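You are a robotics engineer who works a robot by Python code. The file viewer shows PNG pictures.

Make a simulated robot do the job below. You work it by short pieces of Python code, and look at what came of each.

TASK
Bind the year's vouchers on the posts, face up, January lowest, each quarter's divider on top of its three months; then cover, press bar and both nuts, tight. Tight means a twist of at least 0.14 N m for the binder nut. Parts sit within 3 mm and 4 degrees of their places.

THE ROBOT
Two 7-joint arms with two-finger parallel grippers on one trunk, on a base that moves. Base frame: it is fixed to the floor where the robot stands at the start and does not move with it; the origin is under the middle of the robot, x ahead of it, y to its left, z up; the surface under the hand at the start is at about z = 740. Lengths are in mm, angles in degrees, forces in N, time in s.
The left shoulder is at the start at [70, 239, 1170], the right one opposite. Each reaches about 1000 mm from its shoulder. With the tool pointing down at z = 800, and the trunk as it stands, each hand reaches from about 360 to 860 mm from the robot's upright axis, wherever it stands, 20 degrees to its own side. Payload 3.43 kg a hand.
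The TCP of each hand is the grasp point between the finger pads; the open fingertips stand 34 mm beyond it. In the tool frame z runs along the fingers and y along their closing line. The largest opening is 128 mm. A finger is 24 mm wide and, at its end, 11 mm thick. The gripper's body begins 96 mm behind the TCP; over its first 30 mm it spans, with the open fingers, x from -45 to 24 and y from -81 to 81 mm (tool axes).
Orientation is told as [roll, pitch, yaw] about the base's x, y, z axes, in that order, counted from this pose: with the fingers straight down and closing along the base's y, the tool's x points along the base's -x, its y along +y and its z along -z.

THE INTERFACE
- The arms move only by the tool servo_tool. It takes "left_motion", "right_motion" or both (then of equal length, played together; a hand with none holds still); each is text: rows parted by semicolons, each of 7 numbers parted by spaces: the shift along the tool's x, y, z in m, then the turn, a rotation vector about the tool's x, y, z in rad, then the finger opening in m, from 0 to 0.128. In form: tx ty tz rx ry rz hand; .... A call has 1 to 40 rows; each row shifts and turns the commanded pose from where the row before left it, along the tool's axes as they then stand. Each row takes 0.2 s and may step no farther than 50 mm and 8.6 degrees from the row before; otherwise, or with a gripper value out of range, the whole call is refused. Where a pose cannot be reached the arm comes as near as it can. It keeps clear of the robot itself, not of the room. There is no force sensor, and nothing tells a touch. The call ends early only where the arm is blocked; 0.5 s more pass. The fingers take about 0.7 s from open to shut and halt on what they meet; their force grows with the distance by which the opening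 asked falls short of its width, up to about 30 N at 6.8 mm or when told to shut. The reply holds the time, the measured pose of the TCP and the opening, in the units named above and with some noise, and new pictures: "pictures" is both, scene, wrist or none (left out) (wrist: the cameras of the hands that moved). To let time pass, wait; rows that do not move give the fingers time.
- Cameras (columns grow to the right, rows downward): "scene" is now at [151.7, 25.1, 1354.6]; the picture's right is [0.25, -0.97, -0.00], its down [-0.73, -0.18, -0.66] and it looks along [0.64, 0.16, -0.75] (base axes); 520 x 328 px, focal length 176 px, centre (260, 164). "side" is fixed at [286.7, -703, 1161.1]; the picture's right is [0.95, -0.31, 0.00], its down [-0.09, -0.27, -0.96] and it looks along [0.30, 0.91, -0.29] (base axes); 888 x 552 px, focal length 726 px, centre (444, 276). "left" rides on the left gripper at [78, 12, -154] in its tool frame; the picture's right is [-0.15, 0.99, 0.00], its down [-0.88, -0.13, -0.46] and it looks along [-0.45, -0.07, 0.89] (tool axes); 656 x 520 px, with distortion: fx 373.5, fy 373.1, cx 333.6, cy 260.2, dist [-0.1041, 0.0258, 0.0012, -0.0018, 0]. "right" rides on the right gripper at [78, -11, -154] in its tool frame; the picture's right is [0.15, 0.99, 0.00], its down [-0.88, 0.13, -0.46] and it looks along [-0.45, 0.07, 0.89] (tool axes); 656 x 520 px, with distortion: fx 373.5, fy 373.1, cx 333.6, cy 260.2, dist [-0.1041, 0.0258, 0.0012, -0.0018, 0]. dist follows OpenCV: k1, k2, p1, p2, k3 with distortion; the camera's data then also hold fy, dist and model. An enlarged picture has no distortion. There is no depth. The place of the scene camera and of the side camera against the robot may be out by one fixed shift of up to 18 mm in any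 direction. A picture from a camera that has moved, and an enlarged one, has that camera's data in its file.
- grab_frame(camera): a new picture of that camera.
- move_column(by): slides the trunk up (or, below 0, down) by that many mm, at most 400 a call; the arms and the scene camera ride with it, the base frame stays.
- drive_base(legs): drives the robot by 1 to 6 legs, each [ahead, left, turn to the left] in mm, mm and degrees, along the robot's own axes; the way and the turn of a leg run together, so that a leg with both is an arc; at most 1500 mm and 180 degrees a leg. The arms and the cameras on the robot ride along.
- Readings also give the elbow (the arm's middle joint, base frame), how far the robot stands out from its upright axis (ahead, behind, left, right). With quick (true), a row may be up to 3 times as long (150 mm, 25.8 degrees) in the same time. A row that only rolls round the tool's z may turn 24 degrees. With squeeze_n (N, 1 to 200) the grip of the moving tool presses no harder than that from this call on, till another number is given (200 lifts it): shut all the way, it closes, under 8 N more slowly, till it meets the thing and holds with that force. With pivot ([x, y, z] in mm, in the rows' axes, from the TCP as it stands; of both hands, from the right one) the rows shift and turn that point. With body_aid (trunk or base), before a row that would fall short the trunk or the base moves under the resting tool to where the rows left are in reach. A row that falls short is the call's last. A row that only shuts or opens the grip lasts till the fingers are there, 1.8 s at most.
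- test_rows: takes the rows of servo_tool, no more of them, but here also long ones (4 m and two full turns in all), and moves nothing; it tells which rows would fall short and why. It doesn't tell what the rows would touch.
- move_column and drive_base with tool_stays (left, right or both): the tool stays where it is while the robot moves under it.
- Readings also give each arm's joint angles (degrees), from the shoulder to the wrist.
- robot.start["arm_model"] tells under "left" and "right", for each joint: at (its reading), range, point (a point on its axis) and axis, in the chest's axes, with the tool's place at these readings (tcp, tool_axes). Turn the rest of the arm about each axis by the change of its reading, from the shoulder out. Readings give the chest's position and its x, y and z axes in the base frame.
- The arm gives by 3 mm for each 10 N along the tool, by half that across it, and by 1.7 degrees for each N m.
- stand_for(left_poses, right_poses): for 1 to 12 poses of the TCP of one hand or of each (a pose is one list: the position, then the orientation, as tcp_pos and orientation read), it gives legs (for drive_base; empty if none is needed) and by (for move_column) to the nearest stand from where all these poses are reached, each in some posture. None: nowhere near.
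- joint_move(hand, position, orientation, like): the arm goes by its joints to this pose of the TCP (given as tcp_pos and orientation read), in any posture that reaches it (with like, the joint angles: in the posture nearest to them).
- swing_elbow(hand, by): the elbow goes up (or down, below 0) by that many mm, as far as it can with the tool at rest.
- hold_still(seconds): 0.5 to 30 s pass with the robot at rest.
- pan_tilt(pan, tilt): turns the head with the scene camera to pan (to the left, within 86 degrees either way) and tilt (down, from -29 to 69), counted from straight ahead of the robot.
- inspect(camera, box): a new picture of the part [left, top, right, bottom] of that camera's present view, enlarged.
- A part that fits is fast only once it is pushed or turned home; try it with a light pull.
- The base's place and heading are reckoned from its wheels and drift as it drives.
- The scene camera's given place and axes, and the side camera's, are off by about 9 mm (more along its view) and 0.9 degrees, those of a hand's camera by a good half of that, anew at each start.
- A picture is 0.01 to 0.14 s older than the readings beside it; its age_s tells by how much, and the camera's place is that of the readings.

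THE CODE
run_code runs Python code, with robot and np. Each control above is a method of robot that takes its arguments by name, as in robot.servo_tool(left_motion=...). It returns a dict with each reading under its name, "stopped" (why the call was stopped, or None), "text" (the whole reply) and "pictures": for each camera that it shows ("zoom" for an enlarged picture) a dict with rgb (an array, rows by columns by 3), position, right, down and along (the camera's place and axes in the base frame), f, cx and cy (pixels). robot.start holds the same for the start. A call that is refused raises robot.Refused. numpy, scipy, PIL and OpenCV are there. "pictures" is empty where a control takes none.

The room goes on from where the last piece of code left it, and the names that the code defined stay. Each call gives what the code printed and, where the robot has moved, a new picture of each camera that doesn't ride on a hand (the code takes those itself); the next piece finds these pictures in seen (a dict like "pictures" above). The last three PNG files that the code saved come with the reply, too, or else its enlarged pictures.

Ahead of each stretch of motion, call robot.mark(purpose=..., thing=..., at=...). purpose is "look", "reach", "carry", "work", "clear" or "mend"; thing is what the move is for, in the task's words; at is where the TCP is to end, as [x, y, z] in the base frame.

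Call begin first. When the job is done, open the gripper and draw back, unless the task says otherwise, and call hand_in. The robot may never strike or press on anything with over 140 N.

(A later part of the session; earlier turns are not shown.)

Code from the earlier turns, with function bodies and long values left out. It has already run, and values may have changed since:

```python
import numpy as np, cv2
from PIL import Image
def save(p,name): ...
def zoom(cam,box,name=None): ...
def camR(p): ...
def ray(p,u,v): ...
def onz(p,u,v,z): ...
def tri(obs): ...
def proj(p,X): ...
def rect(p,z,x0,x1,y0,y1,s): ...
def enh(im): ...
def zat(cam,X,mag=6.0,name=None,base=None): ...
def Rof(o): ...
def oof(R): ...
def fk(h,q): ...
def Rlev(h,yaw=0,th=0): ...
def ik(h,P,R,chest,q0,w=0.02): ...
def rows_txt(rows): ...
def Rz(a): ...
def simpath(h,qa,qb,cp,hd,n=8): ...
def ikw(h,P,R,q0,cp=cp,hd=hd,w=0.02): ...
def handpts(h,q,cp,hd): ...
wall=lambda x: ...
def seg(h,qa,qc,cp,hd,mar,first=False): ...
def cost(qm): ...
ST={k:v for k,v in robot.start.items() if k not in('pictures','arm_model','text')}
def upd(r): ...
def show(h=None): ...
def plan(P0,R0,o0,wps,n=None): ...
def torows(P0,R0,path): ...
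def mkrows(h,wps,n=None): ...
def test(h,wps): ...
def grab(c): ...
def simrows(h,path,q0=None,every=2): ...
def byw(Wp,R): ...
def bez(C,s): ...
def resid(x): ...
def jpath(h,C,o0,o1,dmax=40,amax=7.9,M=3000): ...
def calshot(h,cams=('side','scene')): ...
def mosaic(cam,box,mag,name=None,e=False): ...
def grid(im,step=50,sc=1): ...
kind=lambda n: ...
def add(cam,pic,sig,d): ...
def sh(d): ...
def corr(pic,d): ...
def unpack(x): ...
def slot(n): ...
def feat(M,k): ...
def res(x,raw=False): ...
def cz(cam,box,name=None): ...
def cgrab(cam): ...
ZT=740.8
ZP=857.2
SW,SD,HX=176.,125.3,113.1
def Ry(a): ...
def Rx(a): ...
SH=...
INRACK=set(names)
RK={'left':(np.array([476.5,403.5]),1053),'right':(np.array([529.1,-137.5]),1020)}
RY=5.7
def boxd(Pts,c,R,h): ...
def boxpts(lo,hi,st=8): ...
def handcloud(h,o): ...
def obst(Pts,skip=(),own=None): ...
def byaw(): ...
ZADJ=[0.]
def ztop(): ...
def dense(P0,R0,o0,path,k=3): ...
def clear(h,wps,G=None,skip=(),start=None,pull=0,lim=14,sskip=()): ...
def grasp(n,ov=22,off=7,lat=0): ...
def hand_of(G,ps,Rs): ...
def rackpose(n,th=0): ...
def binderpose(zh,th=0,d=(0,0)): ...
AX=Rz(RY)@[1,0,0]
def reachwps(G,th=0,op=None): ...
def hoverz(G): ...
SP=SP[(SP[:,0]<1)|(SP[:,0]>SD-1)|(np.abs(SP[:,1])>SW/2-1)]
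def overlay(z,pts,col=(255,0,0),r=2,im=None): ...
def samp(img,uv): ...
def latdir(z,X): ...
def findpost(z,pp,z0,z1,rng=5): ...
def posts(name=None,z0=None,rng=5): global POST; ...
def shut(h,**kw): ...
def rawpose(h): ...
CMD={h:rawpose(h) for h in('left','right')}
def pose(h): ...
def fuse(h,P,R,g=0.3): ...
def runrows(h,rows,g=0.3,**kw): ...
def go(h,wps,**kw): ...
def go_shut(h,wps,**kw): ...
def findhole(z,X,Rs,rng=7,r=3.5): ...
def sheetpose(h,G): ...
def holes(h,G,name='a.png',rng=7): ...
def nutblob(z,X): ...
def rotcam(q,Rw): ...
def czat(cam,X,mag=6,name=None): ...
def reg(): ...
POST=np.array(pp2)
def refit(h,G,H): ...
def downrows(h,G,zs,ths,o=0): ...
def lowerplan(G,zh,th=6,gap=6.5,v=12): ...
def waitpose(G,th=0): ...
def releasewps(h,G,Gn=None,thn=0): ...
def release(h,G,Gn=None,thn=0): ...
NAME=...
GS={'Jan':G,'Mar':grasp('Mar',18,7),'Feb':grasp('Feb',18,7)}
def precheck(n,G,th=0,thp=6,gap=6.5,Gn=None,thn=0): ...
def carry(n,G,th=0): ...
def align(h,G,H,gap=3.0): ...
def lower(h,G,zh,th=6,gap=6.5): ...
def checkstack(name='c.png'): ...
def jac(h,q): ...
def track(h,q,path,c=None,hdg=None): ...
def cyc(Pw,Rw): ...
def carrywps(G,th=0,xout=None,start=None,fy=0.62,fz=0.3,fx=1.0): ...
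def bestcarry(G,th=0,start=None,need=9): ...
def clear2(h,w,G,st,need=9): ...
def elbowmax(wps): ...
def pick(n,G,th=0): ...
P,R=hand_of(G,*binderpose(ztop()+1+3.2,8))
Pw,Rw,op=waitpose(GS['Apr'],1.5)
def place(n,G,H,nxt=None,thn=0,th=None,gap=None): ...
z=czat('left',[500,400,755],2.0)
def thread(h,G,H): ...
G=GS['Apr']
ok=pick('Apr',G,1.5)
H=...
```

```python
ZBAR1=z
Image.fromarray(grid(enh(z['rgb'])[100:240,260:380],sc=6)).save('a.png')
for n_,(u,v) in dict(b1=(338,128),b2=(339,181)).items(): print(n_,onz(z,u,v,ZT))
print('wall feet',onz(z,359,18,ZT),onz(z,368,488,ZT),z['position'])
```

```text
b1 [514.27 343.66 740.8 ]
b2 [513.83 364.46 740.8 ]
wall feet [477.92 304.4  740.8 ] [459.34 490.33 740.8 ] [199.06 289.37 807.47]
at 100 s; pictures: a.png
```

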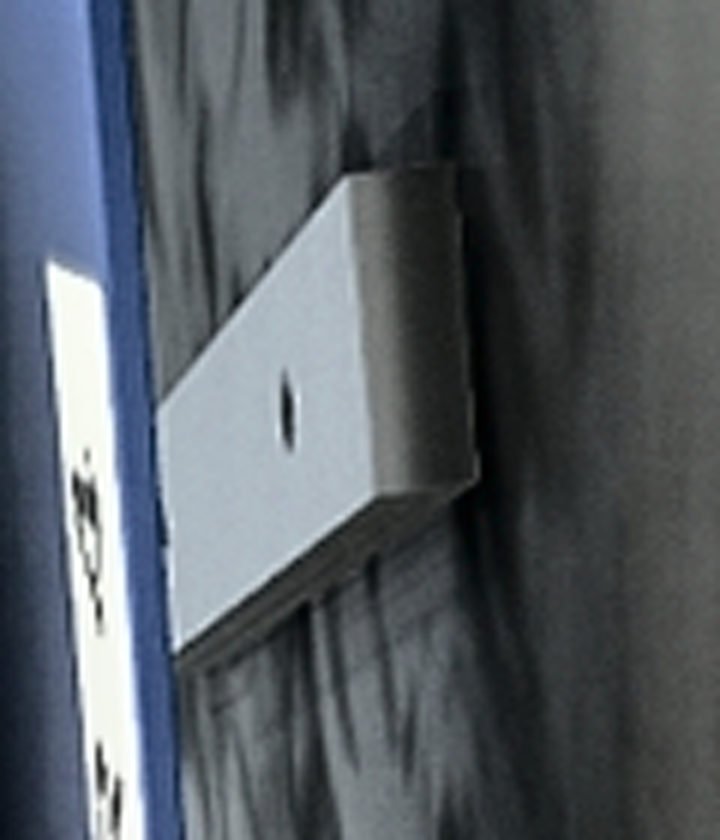

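```python
GS['Jun']=grasp('Jun',19,3)
ok=place('Apr',G,H,'Jun');print(ok)
if ok:
    G=GS['May'];ok=pick('May',G);print(ok)
    if ok: H,zs=carry('May',G)
```

```text
sheet ypr [-1.56 -0.13 -0.27] tip in sheet [18.43  0.14 -0.18]
  POSE OFF [-0.03  0.69  6.38] [-0.16 -1.99  0.31]
  left 6 rows t=101.4 at [385.  104.7 853.8] err [-0.03  0.69  6.38] [-0.16 -1.99  0.31] open 6.2 elbow [-176.8, 122.9, 747.9]
  through? 0.89 [-0.6  -2.41]
  through? 0.92 [-0.59 -2.31]
NOT THREADED
False
at 101 s; pictures: scene, side, b.png
```

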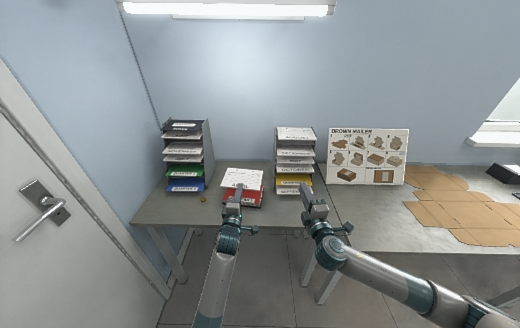

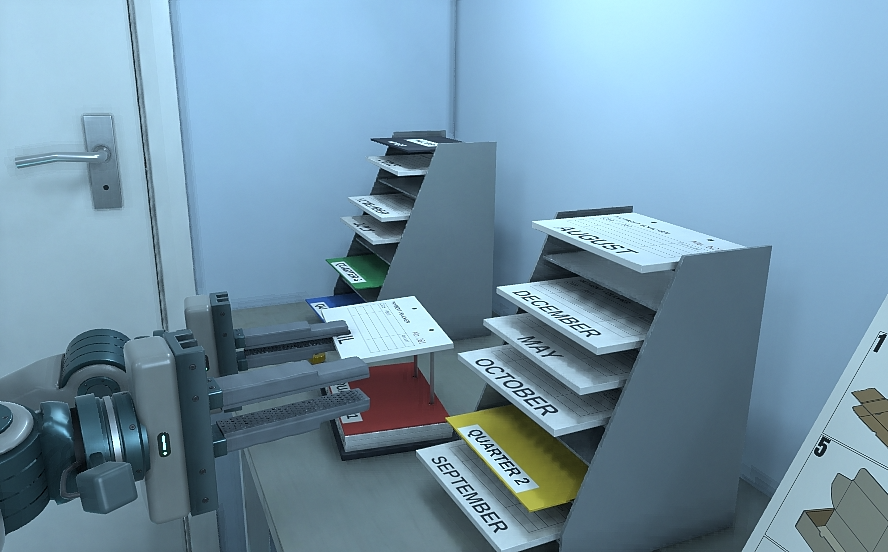

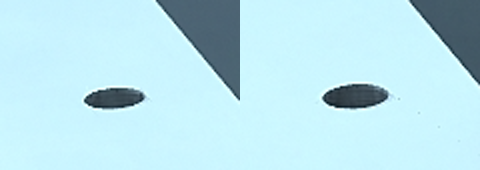

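```python
G=GS['Apr'];Pc,Rc=hand_of(G,*binderpose(ZP-G['t']/2-6.5))
reg();H,zs=holes('left',G);print('to posts',(POST-H[:,:2]).ravel(),'gap',H[:,2]-G['t']-ZP)
save(zs[0],'b.png')
z=czat('left',np.r_[POST.mean(0),ZP],3,'c.png')
z=czat('side',np.r_[POST.mean(0),810]);print([findpost(z,pp,780,815)[1]-latdir(z,pp)@pp for pp in POST])
```

```text
reg mm [ 0.41 -0.01] area 0.95
  holes [513.86 145.15 863.52 512.37  65.15 863.6 ] sep 80.02 q [(np.float64(0.9), np.float64(0.73), 0.1), (np.float64(0.92), np.float64(0.74), 0.1)] vs pred [-0.35  1.21  2.05 -0.3   1.19  1.98]
to posts [ 0.78 -2.66  0.31 -2.55] gap [0.02 0.1 ]
[np.float64(0.03999999999990678), np.float64(0.03999999999990678)]
at 101 s; pictures: a.png, b.png, c.png
```

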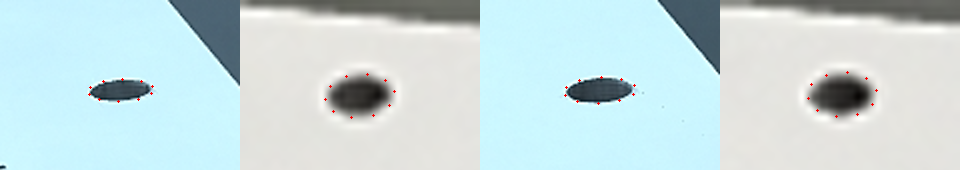

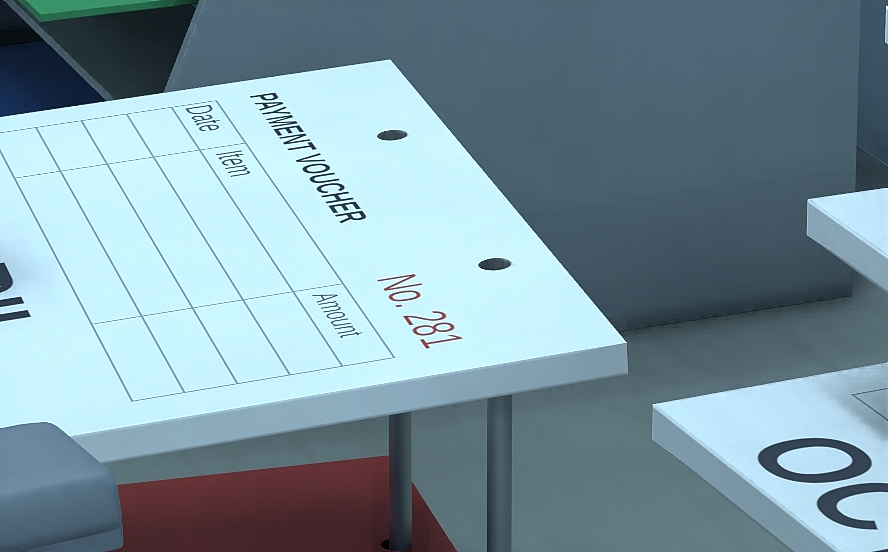

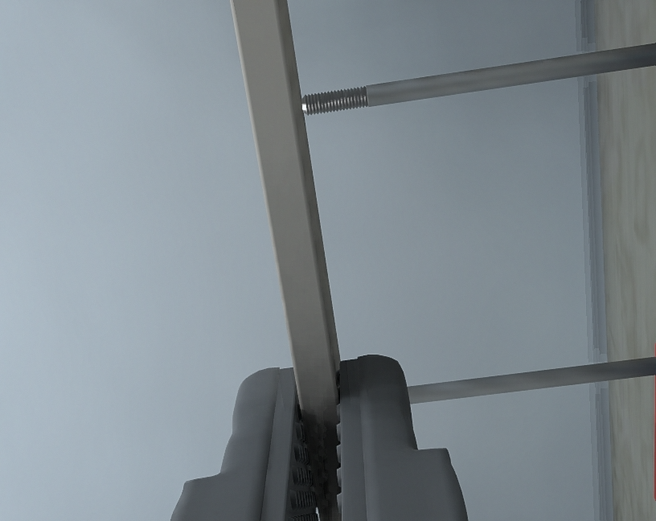

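```python
CMD['left']=(Pc,Rc);d=np.r_[(POST-H[:,:2]).mean(0),0]*[0.6,1,0];zf=ZP-G['t']/2-6.5;up=ZP+G['t']/2-zf
robot.mark(purpose='mend',thing='April voucher',at=[float(a) for a in Pc+d+[0,0,up+4]])
path=[(Pc+[0,0,up*0.6],Rc,0),(Pc+[0,0,up+5],Rc,0),(Pc+d+[0,0,up+10],Rc,0),(Pc+d+[0,0,up+7],Rc,0),(Pc+d+[0,0,up+3.5],Rc,0)]
r=runrows('left',torows(Pc,Rc,path),g=0)
reg();H,zs=holes('left',G);print('to posts',(POST-H[:,:2]).ravel(),'gap',H[:,2]-G['t']-ZP)
```

```text
left 5 rows t=103.0 at [385.36 101.4  863.72] err [0.34 1.2  0.88] [0.08 0.12 0.31] open 5.7 elbow [-168.1, 130.4, 750.2]
  reg mm [0.41 0.09] area 0.95
  holes [514.38 142.34 867.45 512.87  62.22 867.17] sep 80.14 q [(np.float64(0.92), np.float64(0.76), 0.1), (np.float64(0.93), np.float64(0.78), 0.1)] vs pred [-0.58  2.41  0.45 -0.13  2.27  0.17]
to posts [ 0.25  0.15 -0.2   0.38] gap [3.95 3.67]
at 103 s; pictures: scene, side, a.png
```

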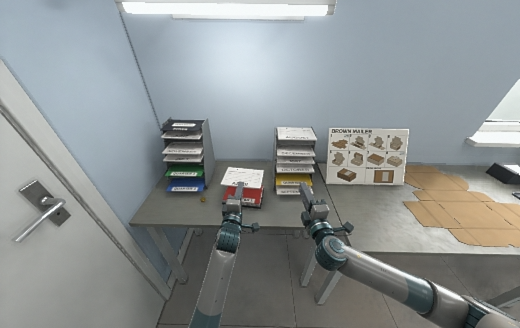

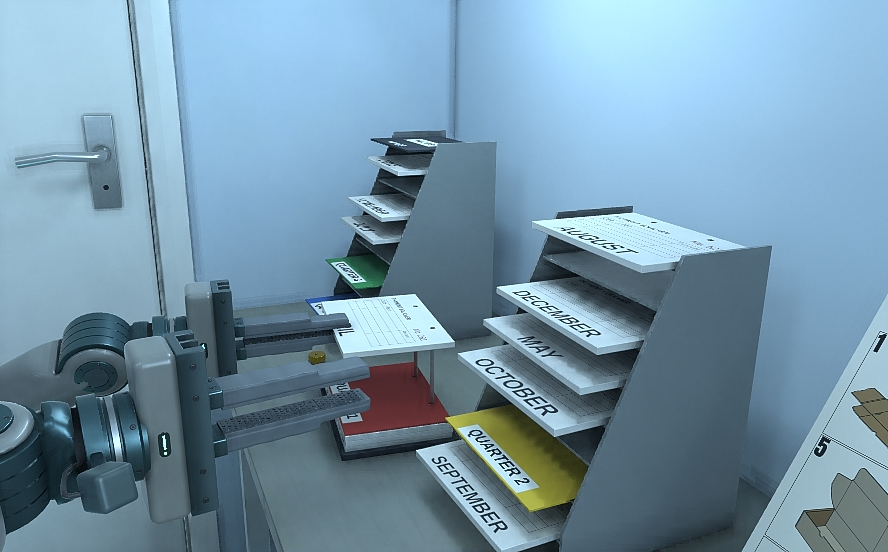

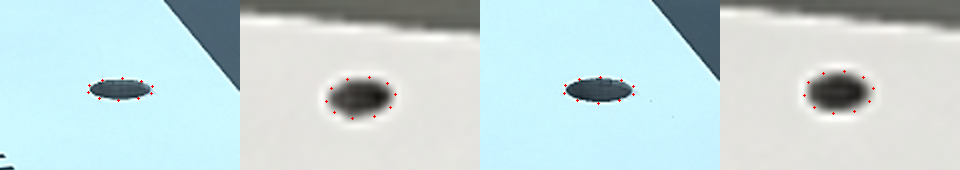

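```python
def thread(h,G,H):
    G=refit(h,G,H);zh=H[:,2].mean()-G['t']/2;zf=ZP-G['t']/2-6.0;P,R=pose(h)
    d=np.r_[(POST-H[:,:2]).mean(0),0];d=d*0.7 if np.linalg.norm(d)>0.45 else d*0
    n=max(3,int(np.ceil((zh-zf)/5)));zz=[zh-1.5]+list(np.linspace(zh-1.5,zf,n+1)[1:])
    r=runrows(h,torows(P,R,[(P+d+[0,0,z-zh],R,0) for z in zz]),g=0)
    Xs=H+d+[0,0,zf-zh];Rs=sheetpose(h,G)[1];z=czat('side',Xs.mean(0)-[0,0,15]);ok=not r['stopped'];ims=[]
    for X in Xs:
        c,s,_=findhole(z,X,Rs,3.5);e=(c-proj(z,X))/z['f']*np.linalg.norm(X-z['position']);print('  through?',round(s,2),e)
        ok=ok and 0.3<s<0.8 and abs(e[1])<2.6
        u,v=proj(z,X).astype(int);ims.append(grid(z['rgb'][v-60:v+25,u-60:u+60],sc=2))
    Image.fromarray(np.hstack(ims)).save('b.png')
    if not ok: CMD[h]=(P+d+[0,0,zf-zh],R)
    return G,zf,ok
def align(h,G,H,gap=3.0):
    G=refit(h,G,H);zh=H[:,2].mean()-G['t']/2;zf=ZP+G['t']/2+gap
    r=runrows(h,downrows(h,G,[zh*0.6+zf*0.4,zf],[0,0]),g=0);reg();H,zs=holes(h,G,rng=5);print('  to posts',(POST-H[:,:2]).ravel(),'gap %.1f'%(H[:,2].mean()-G['t']-ZP));return G,H,zs
def place(n,G,H,nxt=None,thn=0,th=None,gap=None):
    h=SH[n]['h'];dist=lambda:np.linalg.norm(POST-H[:,:2],axis=1).max();gp=lambda:H[:,2].mean()-G['t']-ZP
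    th=th or (6 if kind(n)=='v' else 8);gap=gap or (6.5 if kind(n)=='v' else 3.3)
    if gp()>5.5 or dist()>1.1: G,H,zs=align(h,G,H,3.5)
    if dist()>1.1: G,H,zs=align(h,G,H,1.8)
    if dist()>1.3: print('STILL OFF');GS[n]=G;return False
    G,zh,ok=thread(h,G,H);GS[n]=G
    if not ok: print('NOT THREADED');return False
    if not lower(h,G,zh,th,gap): print('NOT LOWERED');return False
    if nxt and h=='left':
        e=elbowmax(releasewps(h,G,GS[nxt],thn));print('  elbow y max',e)
        if e>440: print('ELBOW');return False
    release(h,G,GS[nxt] if nxt else None,thn);checkstack();return True
def carrywps(G,th=0,xout=None,start=None,fy=0.62,fz=0.3,fx=1.0):
    n=G['n'];P,R=start or pose(SH[n]['h']);Ph,Rh=hand_of(G,*binderpose(hoverz(G)))
    ax=AX if th==0 else Rz(RY)@Ry(th)@[1,0,0]
    pull=max(90,SH[n]['p'][0]-xout)
    P1=P+[0,0,2.0]-ax*12;P2=P+[0,0,3.]-ax*pull
    xm=min(P2[0],Ph[0])-2 if P2[0]<Ph[0] else P2[0]+(Ph[0]-P2[0])*fx
    mid=np.array([xm,Ph[1]*fy+P2[1]*(1-fy),max(Ph[2]+12,(1-fz)*Ph[2]+fz*P2[2])])
    return [(P1,R,0,14,5),(P2,R,0,30,25),(mid,Rh,0,36,60),(Ph+[0,0,11],Rh,0,26,5),(Ph,Rh,0,7)]
robot.mark(purpose='carry',thing='April voucher',at=[385,103,792])
ok=place('Apr',G,H,'Jun');print(ok)
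```

```text
sheet ypr [-1.08 -0.13  0.2 ] tip in sheet [18.83 -1.66 -0.27]
  left 5 rows t=104.4 at [385.36 101.4  847.61] err [-0.46  0.7   1.19] [0.08 0.02 0.41] open 5.7 elbow [-173.5, 129.9, 749.1]
  through? 0.59 [-0.25 -0.8 ]
  through? 0.57 [-0.31 -0.78]
  lower clear {'table': 5.6, 'stack': 0.9}
  left 7 rows t=106.2 at [386.07 102.37 791.82] err [0.53 1.13 1.38] [-0.22 -0.02  0.16] open 5.7 elbow [-177.7, 131.1, 748.1]
  elbow y max 395.0
  clear hand {} sheet {}
  left 16 rows t=111.2 at [ 352.45  385.46 1010.63] err [-1.22 -0.51  0.96] [ 0.11 -0.09  0.09] open 18.1 elbow [-150.8, 397.7, 805.2]
  posts moved (side) [0.04 0.16]
True
at 111 s; pictures: scene, side, b.png, c.png
```

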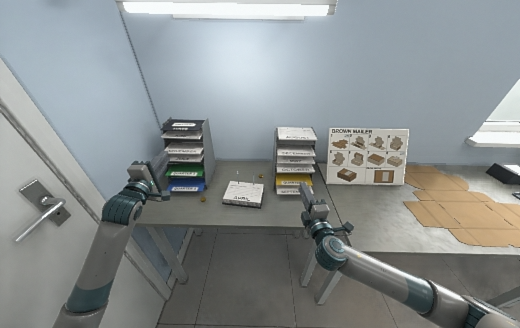

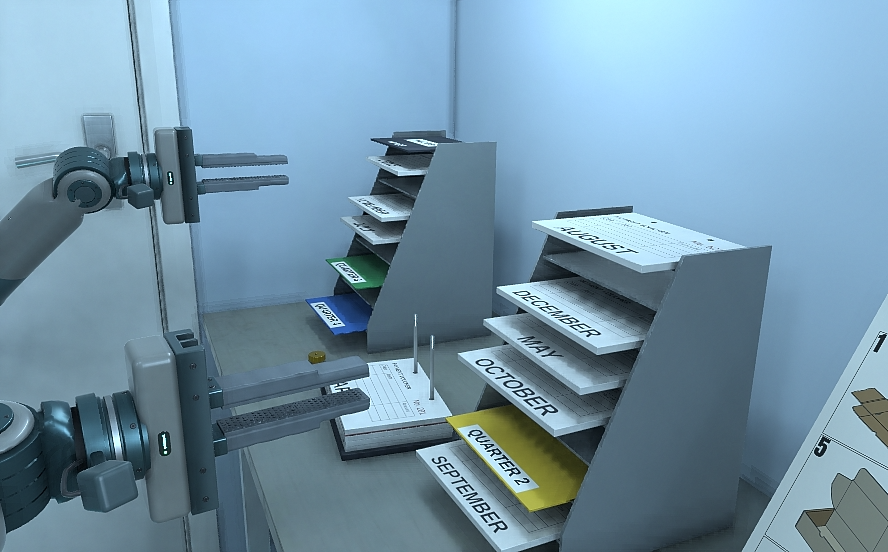

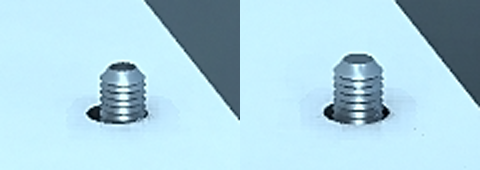

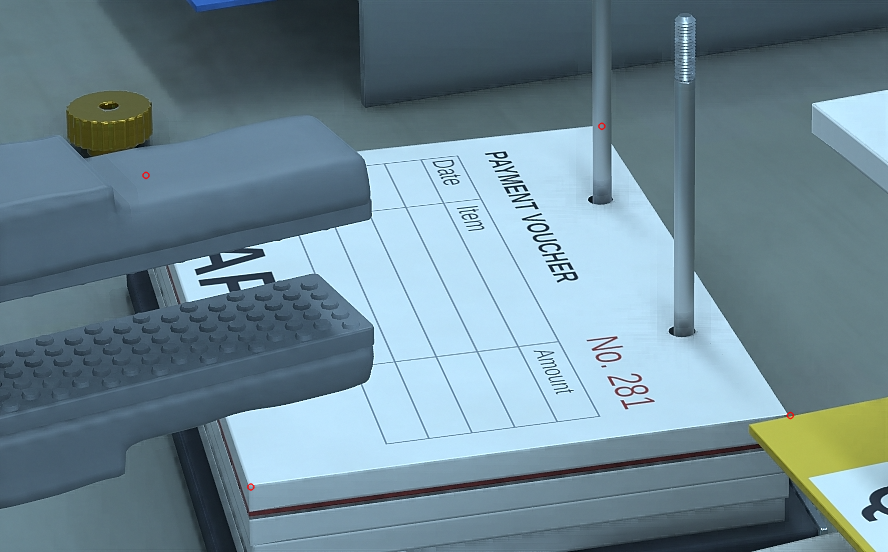

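```python
def cycle(n,th=0,nxt=None,thn=0):
    global H,G
    G=GS[n]
    if not pick(n,G,th): print('PICK FAILED');return False
    res=carry(n,G,th)
    if res is None: return False
    H,zs=res
    if abs(np.linalg.norm(H[0]-H[1])-80)>0.5 or np.abs(POST-H[:,:2]).max()>6: print('CHECK HOLES');return False
    return place(n,G,H,nxt,thn)
GS['Q2']=grasp('Q2',19,7)
print(cycle('May',0,'Q2',1.5))
```

```text
clear hand {'Oct': 3.8, 'Dec': 8.8} sheet {}
  right 10 rows t=114.3 at [ 527.38 -140.55  911.28] err [ 0.75  0.07 -0.26] [-0.02  0.1  -0.03] open 5.9 elbow [85.7, -461.1, 904.9]
  carry 400 10.1
  right 15 rows t=117.9 at [384.49 101.57 869.43] err [-0.85  0.04  0.25] [0.29 0.13 0.01] open 5.9 elbow [54.2, -244.1, 834.2]
  reg mm [ 0.5  -0.02] area 0.96
  holes [513.6  142.2  872.67 511.79  62.14 872.52] sep 80.08 q [(np.float64(0.9), np.float64(0.76), 0.1), (np.float64(0.93), np.float64(0.77), 0.1)] vs pred [-0.79 -0.34  0.12 -0.63 -0.43  0.09]
  to posts [1.04 0.29 0.88 0.46] gap 9.1
  sheet ypr [-1.29  0.01  0.11] tip in sheet [18.7   0.59 -0.06]
  right 2 rows t=118.9 at [385.45 102.2  863.81] err [-0.85  0.5  -0.81] [-0.26 -0.26  0.22] open 5.9 elbow [51.5, -245.4, 832.2]
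  reg mm [0.46 0.  ] area 0.96
  holes [515.34 143.12 867.35 513.51  63.15 867.84] sep 79.99 q [(np.float64(0.91), np.float64(0.76), 0.1), (np.float64(0.93), np.float64(0.76), 0.0)] vs pred [0.71 0.59 0.35 0.84 0.6  0.84]
  to posts [-0.71 -0.63 -0.84 -0.56] gap 4.1
  sheet ypr [-1.31 -0.18 -0.35] tip in sheet [17.94  0.13 -0.35]
  right 5 rows t=120.8 at [384.91 101.78 847.41] err [ 0.69 -0.08  1.19] [-0.28 -0.06  0.12] open 5.9 elbow [51.6, -247.7, 829.2]
  through? 0.59 [0.15 0.87]
  through? 0.65 [0.01 0.88]
  lower clear {'table': 9.2, 'stack': 0.7}
  right 7 rows t=122.6 at [385.36 101.8  798.07] err [-0.56 -0.2   0.13] [ 0.18 -0.41  0.38] open 5.9 elbow [35.0, -241.1, 819.8]
  clear hand {} sheet {}
  right 14 rows t=126.8 at [ 412.13 -158.42  815.13] err [ 1.09  0.75 -0.47] [0.11 0.04 0.16] open 15.0 elbow [11.4, -499.6, 866.5]
  posts moved (side) [ 0.04 -0.04]
True
at 127 s; pictures: scene, side, a.png, b.png, c.png
```

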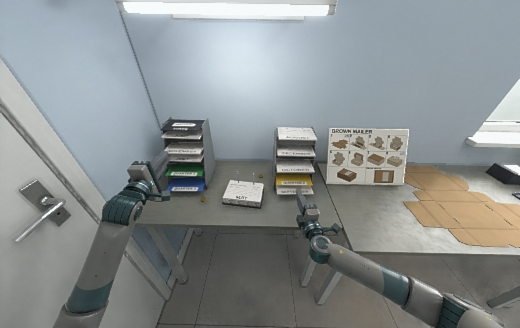

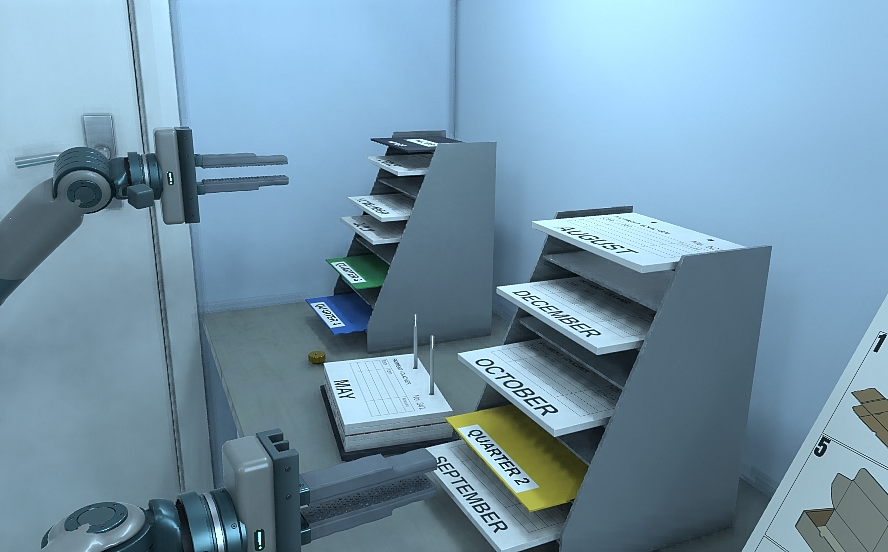

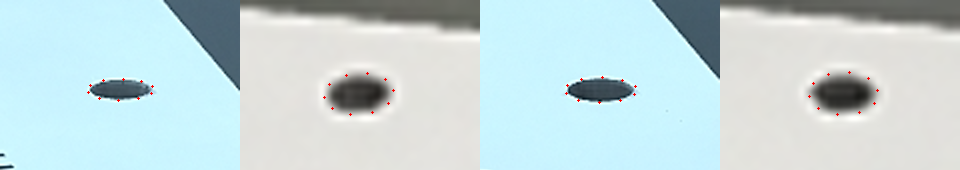

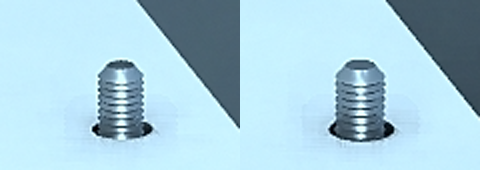

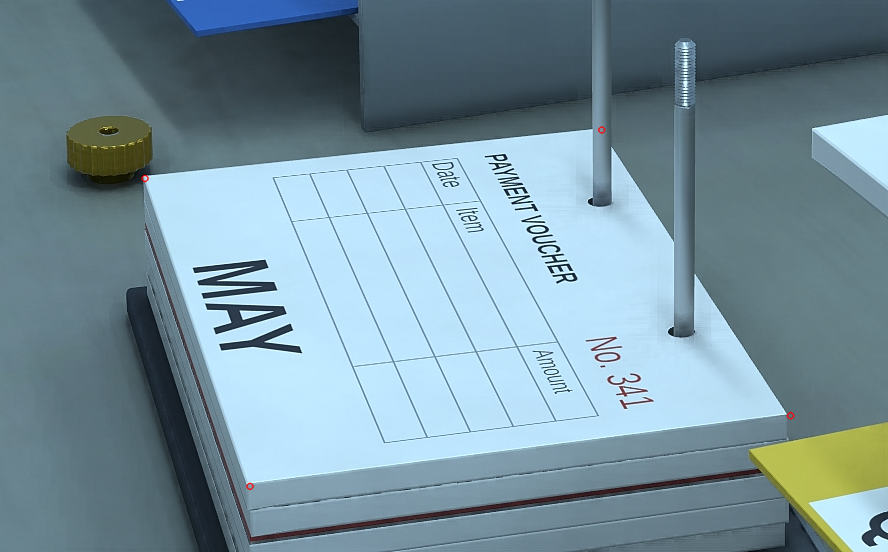

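```python
ZADJ[0]=0.7
GS['Jul']=grasp('Jul',20,3)
print(cycle('Jun',0,'Jul'))
```

```text
clear hand {'Cov': 8.8} sheet {}
Traceback (most recent call last):
  File "code72", line 4, in <module>
    print(cycle('Jun',0,'Jul'))
          ~~~~~^^^^^^^^^^^^^^^
  File "code71", line 5, in cycle
    if not pick(n,G,th): print('PICK FAILED');return False
           ~~~~^^^^^^^^
  File "code64", line 7, in pick
    INRACK.discard(n);wc,xo,c=bestcarry(G,th,w[-1][:2]);INRACK.add(n);e=elbowmax(w+wc);print('  elbow y max',e)
                                                                                 ~^~~
TypeError: can only concatenate list (not "NoneType") to list
at 127 s; pictures: none, as the robot has not moved
```

```python
G=GS['Jun'];w=reachwps(G);INRACK.discard('Jun')
for xo in (415,385,355):
  for f in ((0.62,0.3,1),(0.72,0.75,0.8)):
    wc=carrywps(G,0,xo,w[-1][:2],*f);print(xo,f);clear('left',wc,G,start=(w[-1][0],w[-1][1],0),pull=88)
INRACK.add('Jun')
```

```text
415 (0.62, 0.3, 1)
  clear hand {'Cov': 13.7} sheet {'rackleft': 1.1, 'Jul': 4.6, 'Nov': -2.9, 'post0': 9.0, 'post1': 9.0}
415 (0.72, 0.75, 0.8)
  clear hand {'Cov': 13.9} sheet {'rackleft': 4.4, 'post0': 9.0, 'post1': 9.0}
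385 (0.62, 0.3, 1)
  clear hand {} sheet {'rackleft': 6.9, 'Jul': 5.7, 'Nov': -1.5, 'post0': 9.0, 'post1': 9.0}
385 (0.72, 0.75, 0.8)
  clear hand {'Cov': 13.9} sheet {'rackleft': 4.8, 'post0': 9.0, 'post1': 9.0}
355 (0.62, 0.3, 1)
  clear hand {'Cov': 13.8} sheet {'rackleft': 2.8, 'post0': 9.0, 'post1': 9.0}
355 (0.72, 0.75, 0.8)
  clear hand {'Cov': 14.0} sheet {'rackleft': 5.9, 'post0': 9.0, 'post1': 9.0}
at 127 s; pictures: none, as the robot has not moved
```

```python
def needpull(n):
    s=SH[n];c=RK[s['h']][0];R=Rz(s['yaw']);far=max(((s['p']+R@[SD,y,0])[:2]-c)@AX[:2] for y in(-88,88))
    return far-max(0,s['p'][2]-s['t']/2-777)*0.415+13
print({n:round(needpull(n)) for n in INRACK})
def clear2(h,w,G,st,need=9):
    pth=dense(st[0],st[1],0,plan(st[0],st[1],0,w));m=1e9;HC=handcloud(h,G['t'])[::2];S=SP*[1,1,G['t']/6];npl=needpull(G['n'])
    for P,R,o in pth:
        d=P-st[0];a=-(d@AX);lat=abs(np.cross(AX,d)[2])
        if a<npl and lat<0.8 and np.linalg.norm(d)<npl+25: continue
        Rs=R@G['R'].T;ps=P-Rs@G['p'];D=obst(np.vstack([ps+S@Rs.T,P+HC@R.T]))
        for k in('post0','post1'): D[k]+=1.5
        m=min(m,min(D.values()))
        if m<need: break
    return m
print(cycle('Jun',0,'Jul'))
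```

```text
{'Jun': 102, 'Q3': 96, 'Aug': 107, 'Q4': 88, 'Q2': 96, 'Cov': 98, 'Sep': 82, 'Jul': 97, 'Oct': 88, 'Dec': 98, 'Nov': 97}
  clear hand {'Cov': 8.8} sheet {}
  elbow y max 395.0
  left 10 rows t=129.3 at [ 518.5   402.43 1010.33] err [ 1.28  1.09 -0.04] [ 0.11 -0.09 -0.01] open 5.7 elbow [-18.8, 375.0, 856.7]
  carry 415 12.8
  left 17 rows t=134.0 at [385.06 103.81 869.7 ] err [-1.8  -0.31  1.15] [-0.1   0.1   0.01] open 5.6 elbow [-165.2, 145.0, 750.1]
  reg mm [0.48 0.  ] area 0.96
  holes [512.37 143.2  873.21 510.43  63.15 873.51] sep 80.08 q [(np.float64(0.91), np.float64(0.77), 0.1), (np.float64(0.93), np.float64(0.77), 0.1)] vs pred [-1.73  0.76  0.45 -1.7   0.68  0.71]
  to posts [ 2.27 -0.71  2.24 -0.56] gap 9.9
  sheet ypr [-1.38 -0.14 -0.21] tip in sheet [20.73 -0.64 -0.32]
  left 2 rows t=135.0 at [387.31 103.23 863.62] err [-1.51 -1.43  1.98] [-0.39 -0.07  0.13] open 5.6 elbow [-165.1, 140.9, 750.7]
  reg mm [ 0.45 -0.03] area 0.96
  holes [515.   142.44 867.52 513.04  62.33 867.8 ] sep 80.13 q [(np.float64(0.91), np.float64(0.77), 0.1), (np.float64(0.93), np.float64(0.76), 0.0)] vs pred [ 0.37 -0.09  0.52  0.36 -0.22  0.8 ]
  to posts [-0.37  0.05 -0.36  0.26] gap 4.2
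  sheet ypr [-1.41 -0.27 -0.2 ] tip in sheet [20.36 -0.49 -0.55]
  left 5 rows t=136.4 at [387.31 103.23 847.16] err [-1.31  0.17  0.94] [-0.39 -0.07  0.13] open 5.6 elbow [-171.6, 140.4, 747.8]
  through? 0.63 [0.4  0.02]
  through? 0.56 [0.33 0.14]
  lower clear {'stack': 0.4}
  left 6 rows t=137.9 at [387.61 103.37 804.79] err [-0.01  0.63 -0.29] [-0.13  0.39  0.19] open 5.6 elbow [-172.8, 145.9, 746.3]
  elbow y max 368.0
  clear hand {} sheet {}
  left 15 rows t=142.3 at [352.37 387.31 911.64] err [-0.81  2.55  0.94] [-0.21  0.07  0.02] open 17.9 elbow [-196.4, 367.2, 783.0]
  posts moved (side) [ 0.04 -0.  ]
True
at 142 s; pictures: scene, side, a.png, b.png, c.png
```

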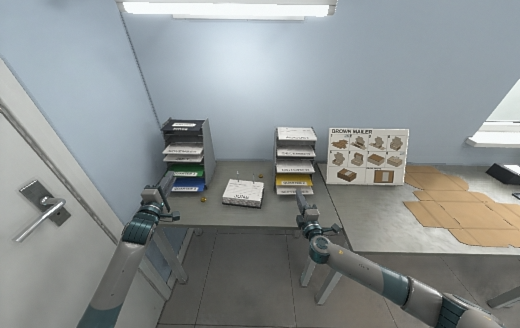

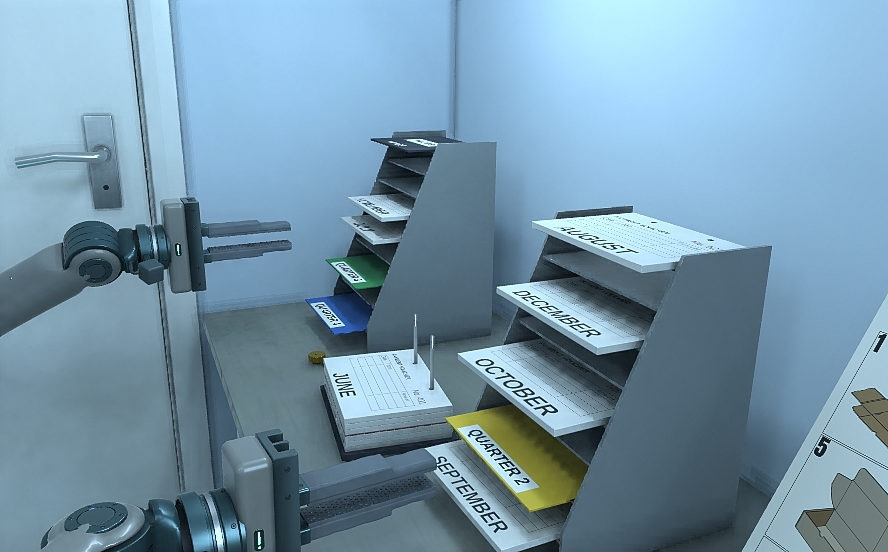

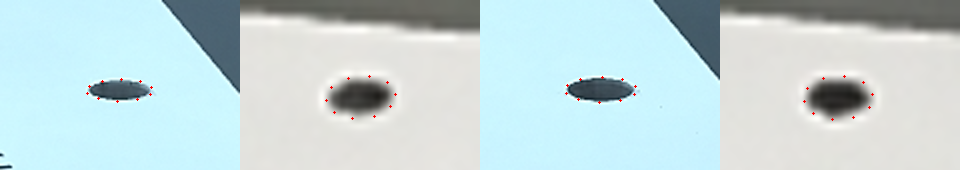

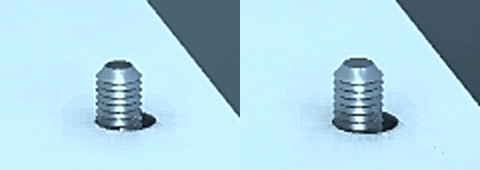

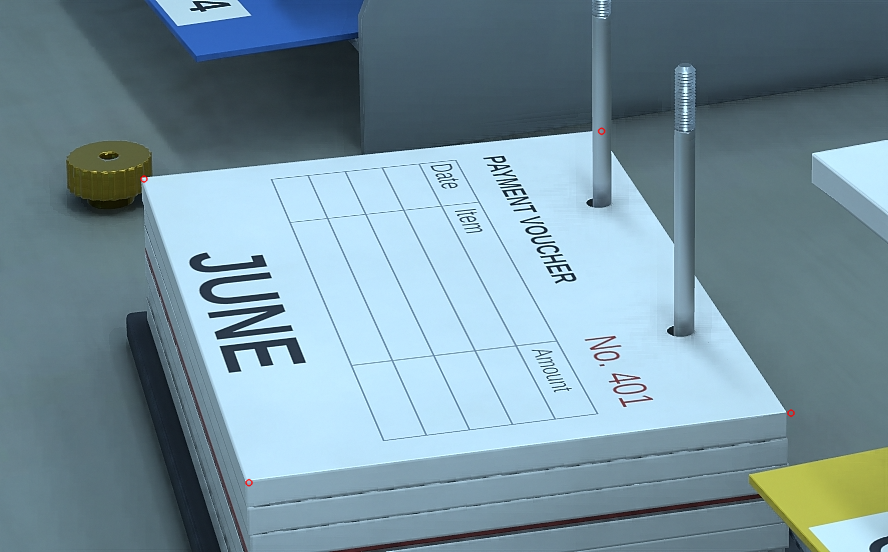

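```python
_place=place
def place(n,G,H,nxt=None,thn=0,th=None,gap=None): return _place(n,G,H,nxt,thn,th,gap or (7.3 if kind(n)=='v' else 3.8))
GS['Aug']=grasp('Aug',19,7)
print(cycle('Q2',1.5,'Aug'))
```

```text
clear hand {'Sep': 6.7} sheet {}
  right 8 rows t=144.5 at [ 486.15 -145.18  814.02] err [-0.93 -0.59  0.26] [-0.01  0.11  0.26] open 1.2 elbow [50.4, -463.5, 876.8]
  carry 355 11.0
  right 16 rows t=148.7 at [385.43 101.26 866.88] err [-1.04 -0.94 -1.25] [-0.01  0.1  -0.19] open 1.2 elbow [52.8, -244.9, 832.5]
  reg mm [ 0.43 -0.  ] area 0.96
  holes [514.47 141.5  866.58 512.03  61.52 866.7 ] sep 80.01 q [(np.float64(0.9), np.float64(0.7), 0.1), (np.float64(0.89), np.float64(0.7), 0.0)] vs pred [ 0.1  -0.62 -1.28 -0.29 -0.62 -1.16]
  to posts [0.17 0.99 0.64 1.07] gap 7.3
  sheet ypr [-1.75  0.37 -0.08] tip in sheet [19.07  0.16  0.67]
  right 2 rows t=149.7 at [385.84 101.53 862.21] err [-0.74 -0.33 -0.71] [-0.14  0.03  0.02] open 1.2 elbow [51.7, -244.3, 828.9]
  reg mm [ 0.42 -0.06] area 0.96
  holes [515.33 142.66 863.   513.49  62.6  863.15] sep 80.08 q [(np.float64(0.89), np.float64(0.69), 0.1), (np.float64(0.89), np.float64(0.71), 0.1)] vs pred [0.69 0.13 0.2  0.81 0.04 0.35]
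  to posts [-0.69 -0.17 -0.81 -0.  ] gap 3.8
  sheet ypr [-1.32  0.09 -0.11] tip in sheet [18.32  0.19  0.24]
  right 4 rows t=151.0 at [385.31 101.46 850.33] err [ 0.59 -0.26  0.67] [-0.14  0.03  0.02] open 1.2 elbow [52.0, -244.4, 827.4]
  through? 0.55 [ 0.54 -1.23]
  through? 0.51 [ 0.45 -1.18]
  lower clear {'stack': 1.9}
  right 6 rows t=152.7 at [386.33 101.6  811.21] err [ 1.17 -0.7  -0.81] [-0.   -0.29 -0.01] open 1.2 elbow [38.3, -241.8, 821.6]
  clear hand {} sheet {}
  right 15 rows t=157.1 at [ 352.72 -161.25 1010.27] err [-1.32  0.21 -0.24] [-0.25 -0.26 -0.41] open 16.6 elbow [37.3, -519.2, 901.7]
  posts moved (side) [ 0.04 -0.  ]
True
at 157 s; pictures: scene, side, a.png, b.png, c.png
```

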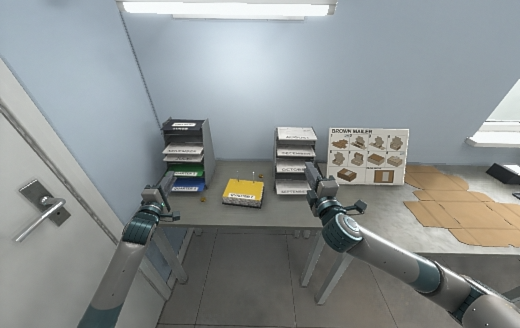

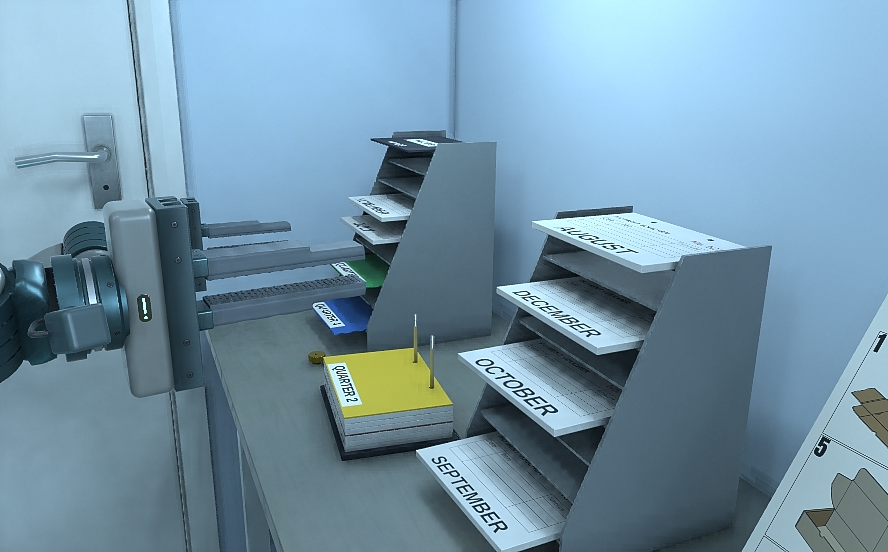

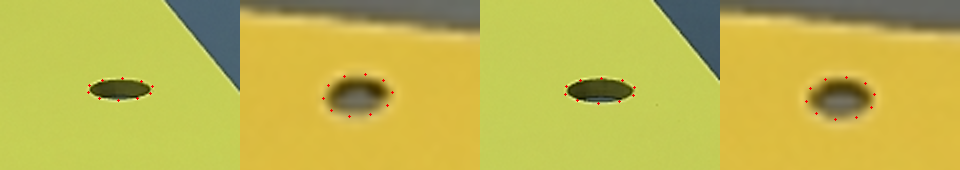

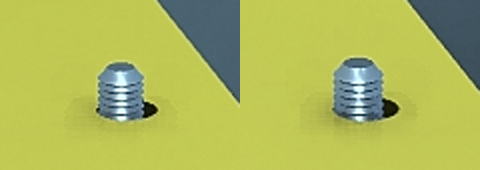

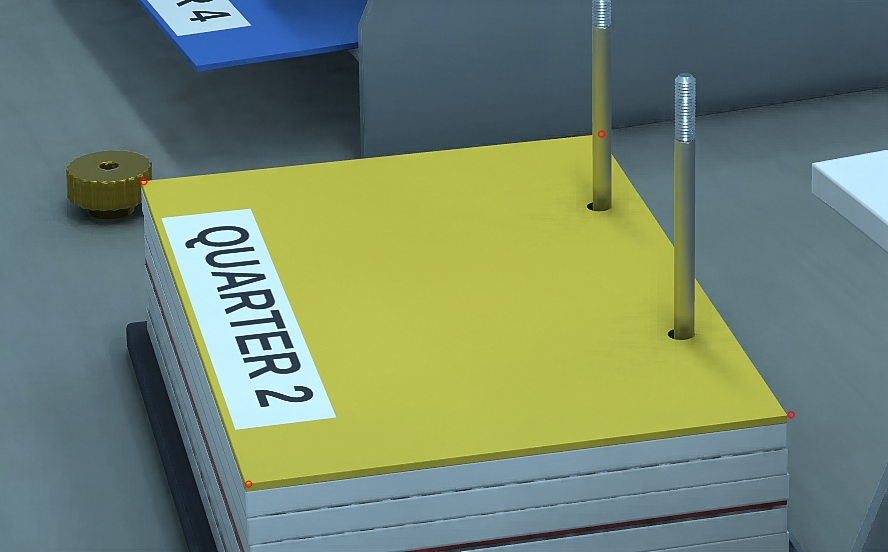

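```python
BIAS={'right':np.array([-0.6,-0.3]),'left':np.array([-0.15,0.])}
def align(h,G,H,gap=3.0):
    first=H[:,2].mean()-G['t']-ZP>5.5
    G=refit(h,G,H);zh=H[:,2].mean()-G['t']/2;zf=ZP+G['t']/2+gap;P0,R0=pose(h)
    rows=torows(P0,R0,[hand_of(G,*binderpose(z,0,BIAS[h]*first))+(0,) for z in(zh*0.6+zf*0.4,zf)])
    r=runrows(h,rows,g=0);reg();H,zs=holes(h,G,rng=5);print('  to posts',(POST-H[:,:2]).ravel(),'gap %.1f'%(H[:,2].mean()-G['t']-ZP));return G,H,zs
GS['Q3']=grasp('Q3',20,3)
print(cycle('Jul',0,'Q3'))
```

```text
clear hand {'Nov': 8.8} sheet {}
  elbow y max 367.0
  left 9 rows t=159.4 at [475.85 398.81 911.4 ] err [-0.22 -0.15  0.14] [-0.21  0.07  0.02] open 5.9 elbow [-84.8, 362.4, 809.8]
  carry 370 14.9
  left 16 rows t=163.8 at [386.72 103.56 869.58] err [ 0.4  -1.08  0.75] [0.19 0.31 0.21] open 5.8 elbow [-163.2, 140.0, 749.7]
  reg mm [0.47 0.  ] area 0.96
  holes [514.84 142.96 872.54 513.46  62.93 872.52] sep 80.04 q [(np.float64(0.91), np.float64(0.76), 0.1), (np.float64(0.93), np.float64(0.76), 0.1)] vs pred [ 0.12  0.62 -0.01  0.61  0.56  0.04]
  to posts [-0.2  -0.47 -0.78 -0.33] gap 9.0
  sheet ypr [-0.99  0.09  0.02] tip in sheet [19.65 -0.02 -0.01]
  left 2 rows t=164.9 at [386.09 104.08 863.84] err [ 0.21 -0.88  0.16] [0.16 0.1  0.16] open 5.8 elbow [-167.2, 145.9, 747.4]
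  reg mm [0.45 0.03] area 0.96
  holes [514.9  143.32 867.08 512.83  63.18 866.97] sep 80.16 q [(np.float64(0.91), np.float64(0.76), 0.1), (np.float64(0.93), np.float64(0.75), 0.0)] vs pred [ 0.42  0.78  0.08  0.31  0.62 -0.03]
  to posts [-0.27 -0.82 -0.16 -0.58] gap 3.5
  sheet ypr [-1.48 -0.01  0.07] tip in sheet [19.3  -0.85 -0.02]
  left 5 rows t=166.4 at [385.94 103.59 848.02] err [-1.14  1.11 -0.42] [0.06 0.   0.16] open 5.8 elbow [-171.4, 137.6, 748.8]
  through? 0.6 [-0.31  0.21]
  through? 0.51 [-0.33  0.35]
  lower clear {'stack': 1.9}
  left 5 rows t=167.7 at [386.57 103.2  814.4 ] err [ 0.83  0.   -1.2 ] [ 0.06 -0.3   0.1 ] open 5.8 elbow [-173.4, 146.6, 747.8]
  elbow y max 341.0
  clear hand {} sheet {}
  left 14 rows t=171.8 at [352.87 386.84 842.92] err [ 1.32  2.66 -1.17] [-0.1  -0.02  0.01] open 12.6 elbow [-210.2, 346.1, 769.2]
  posts moved (side) [ 0.04 -0.  ]
True
at 172 s; pictures: scene, side, a.png, b.png, c.png
```

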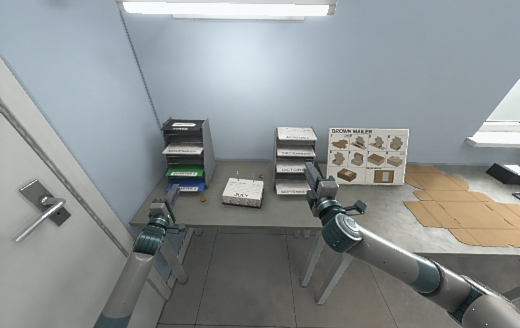

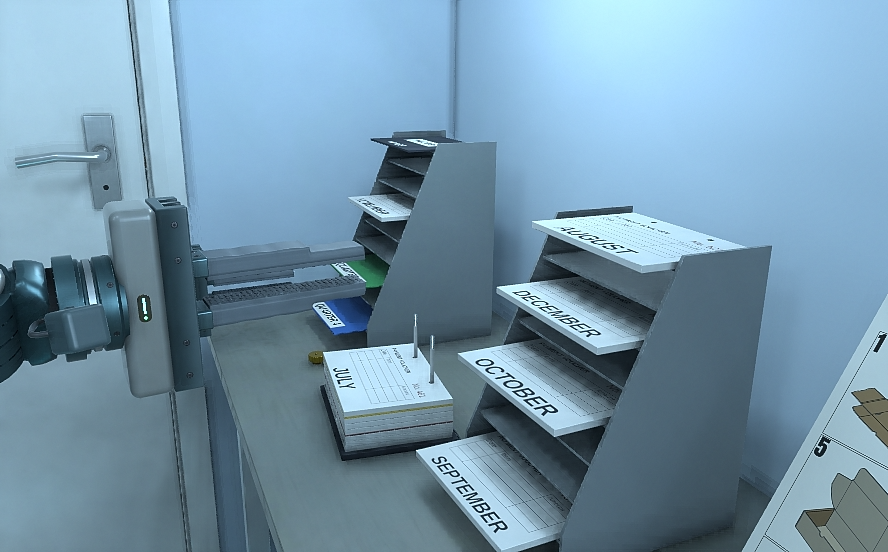

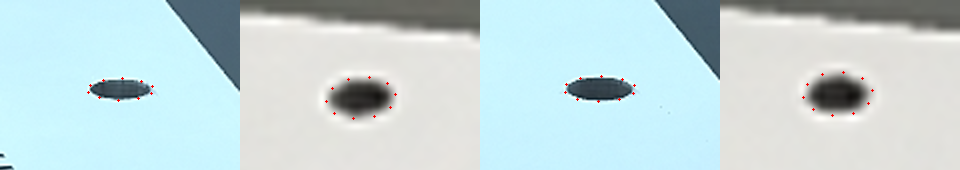

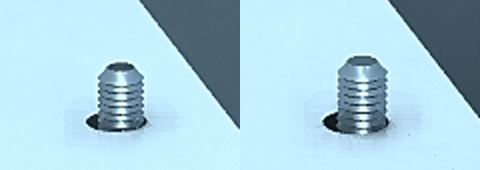

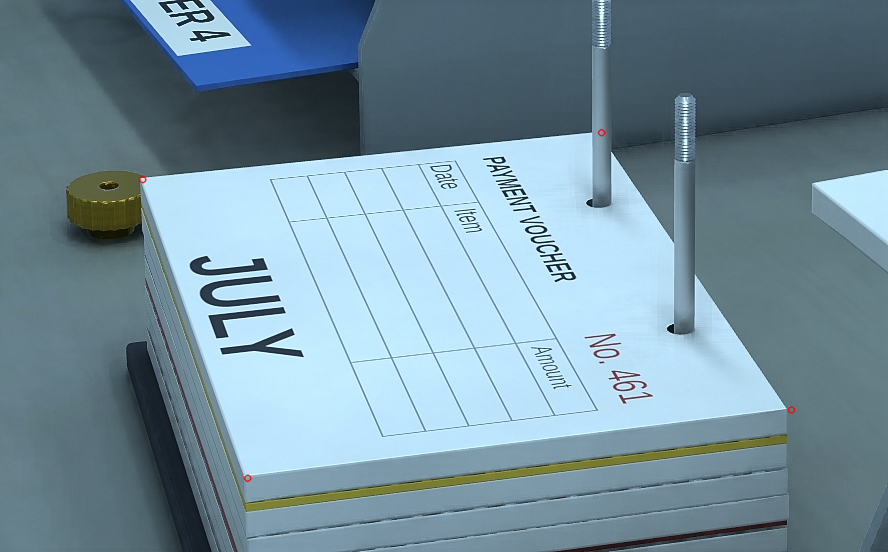

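```python
GS['Sep']=grasp('Sep',20,7)
for th in (8,9):
    w=reachwps(GS['Sep'],th);print(th,w[1][0],w[1][2]);Pw,Rw,op=waitpose(GS['Sep'],th);clear('right',w,start=(Pw,Rw,op),lim=15)
print(cycle('Aug',0,'Sep',9))
```

```text
8 [ 458.97 -151.94  798.71] 48.1767791005924
  clear hand {'table': 5.9, 'Sep': 3.5} sheet {}
9 [ 459.38 -151.89  801.1 ] 52.50247693908185
  clear hand {'table': 10.1, 'Sep': 3.5} sheet {}
  clear hand {'rackright': 4.5} sheet {}
  right 12 rows t=174.8 at [ 577.25 -138.24 1010.57] err [-1.22  2.2   0.76] [-0.15 -0.24  0.19] open 5.8 elbow [127.0, -440.7, 948.3]
  carry 445 9.3
  right 17 rows t=179.4 at [385.82 101.11 869.66] err [ 0.26 -1.44  1.05] [-0.21  0.08 -0.09] open 5.7 elbow [51.7, -243.0, 834.6]
  reg mm [0.37 0.02] area 0.96
  holes [516.38 140.93 872.29 514.16  60.92 872.56] sep 80.04 q [(np.float64(0.9), np.float64(0.76), 0.1), (np.float64(0.93), np.float64(0.76), 0.1)] vs pred [ 1.64 -1.11 -0.43  1.42 -1.14 -0.24]
  to posts [-1.74  1.56 -1.48  1.67] gap 8.9
  sheet ypr [-1.59  0.11 -0.2 ] tip in sheet [17.44  0.82  0.19]
  right 2 rows t=180.3 at [383.61 102.01 863.97] err [ 0.39  1.59 -0.07] [ 0.19 -0.08 -0.25] open 5.7 elbow [53.9, -245.7, 830.2]
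  reg mm [0.39 0.01] area 0.95
  holes [514.76 141.54 868.44 512.51  61.52 868.03] sep 80.05 q [(np.float64(0.92), np.float64(0.74), 0.1), (np.float64(0.92), np.float64(0.77), 0.1)] vs pred [ 0.72 -0.69  1.44  0.43 -0.74  1.03]
  to posts [-0.12  0.95  0.17  1.08] gap 4.7
  sheet ypr [-1.61 -0.29  0.3 ] tip in sheet [16.83  1.18 -0.57]
  right 5 rows t=181.8 at [383.63 102.72 846.94] err [0.97 1.08 0.66] [ 0.19 -0.08 -0.25] open 5.7 elbow [48.0, -241.8, 829.2]
  through? 0.6 [0.28 0.47]
  through? 0.6 [0.27 0.52]
  lower clear {'stack': 1.5}
  right 5 rows t=183.2 at [384.29 102.54 820.5 ] err [ 1.01 -0.34  0.5 ] [ 0.09 -0.16 -0.03] open 5.7 elbow [36.1, -239.9, 824.0]
  clear hand {} sheet {}
  right 14 rows t=187.6 at [ 384.8  -167.43  809.06] err [-0.29  0.76 -0.37] [ 0.07 -0.22 -0.13] open 52.9 elbow [-3.9, -521.2, 874.4]
  posts moved (side) [-0.   -0.04]
True
at 188 s; pictures: scene, side, a.png, b.png, c.png
```

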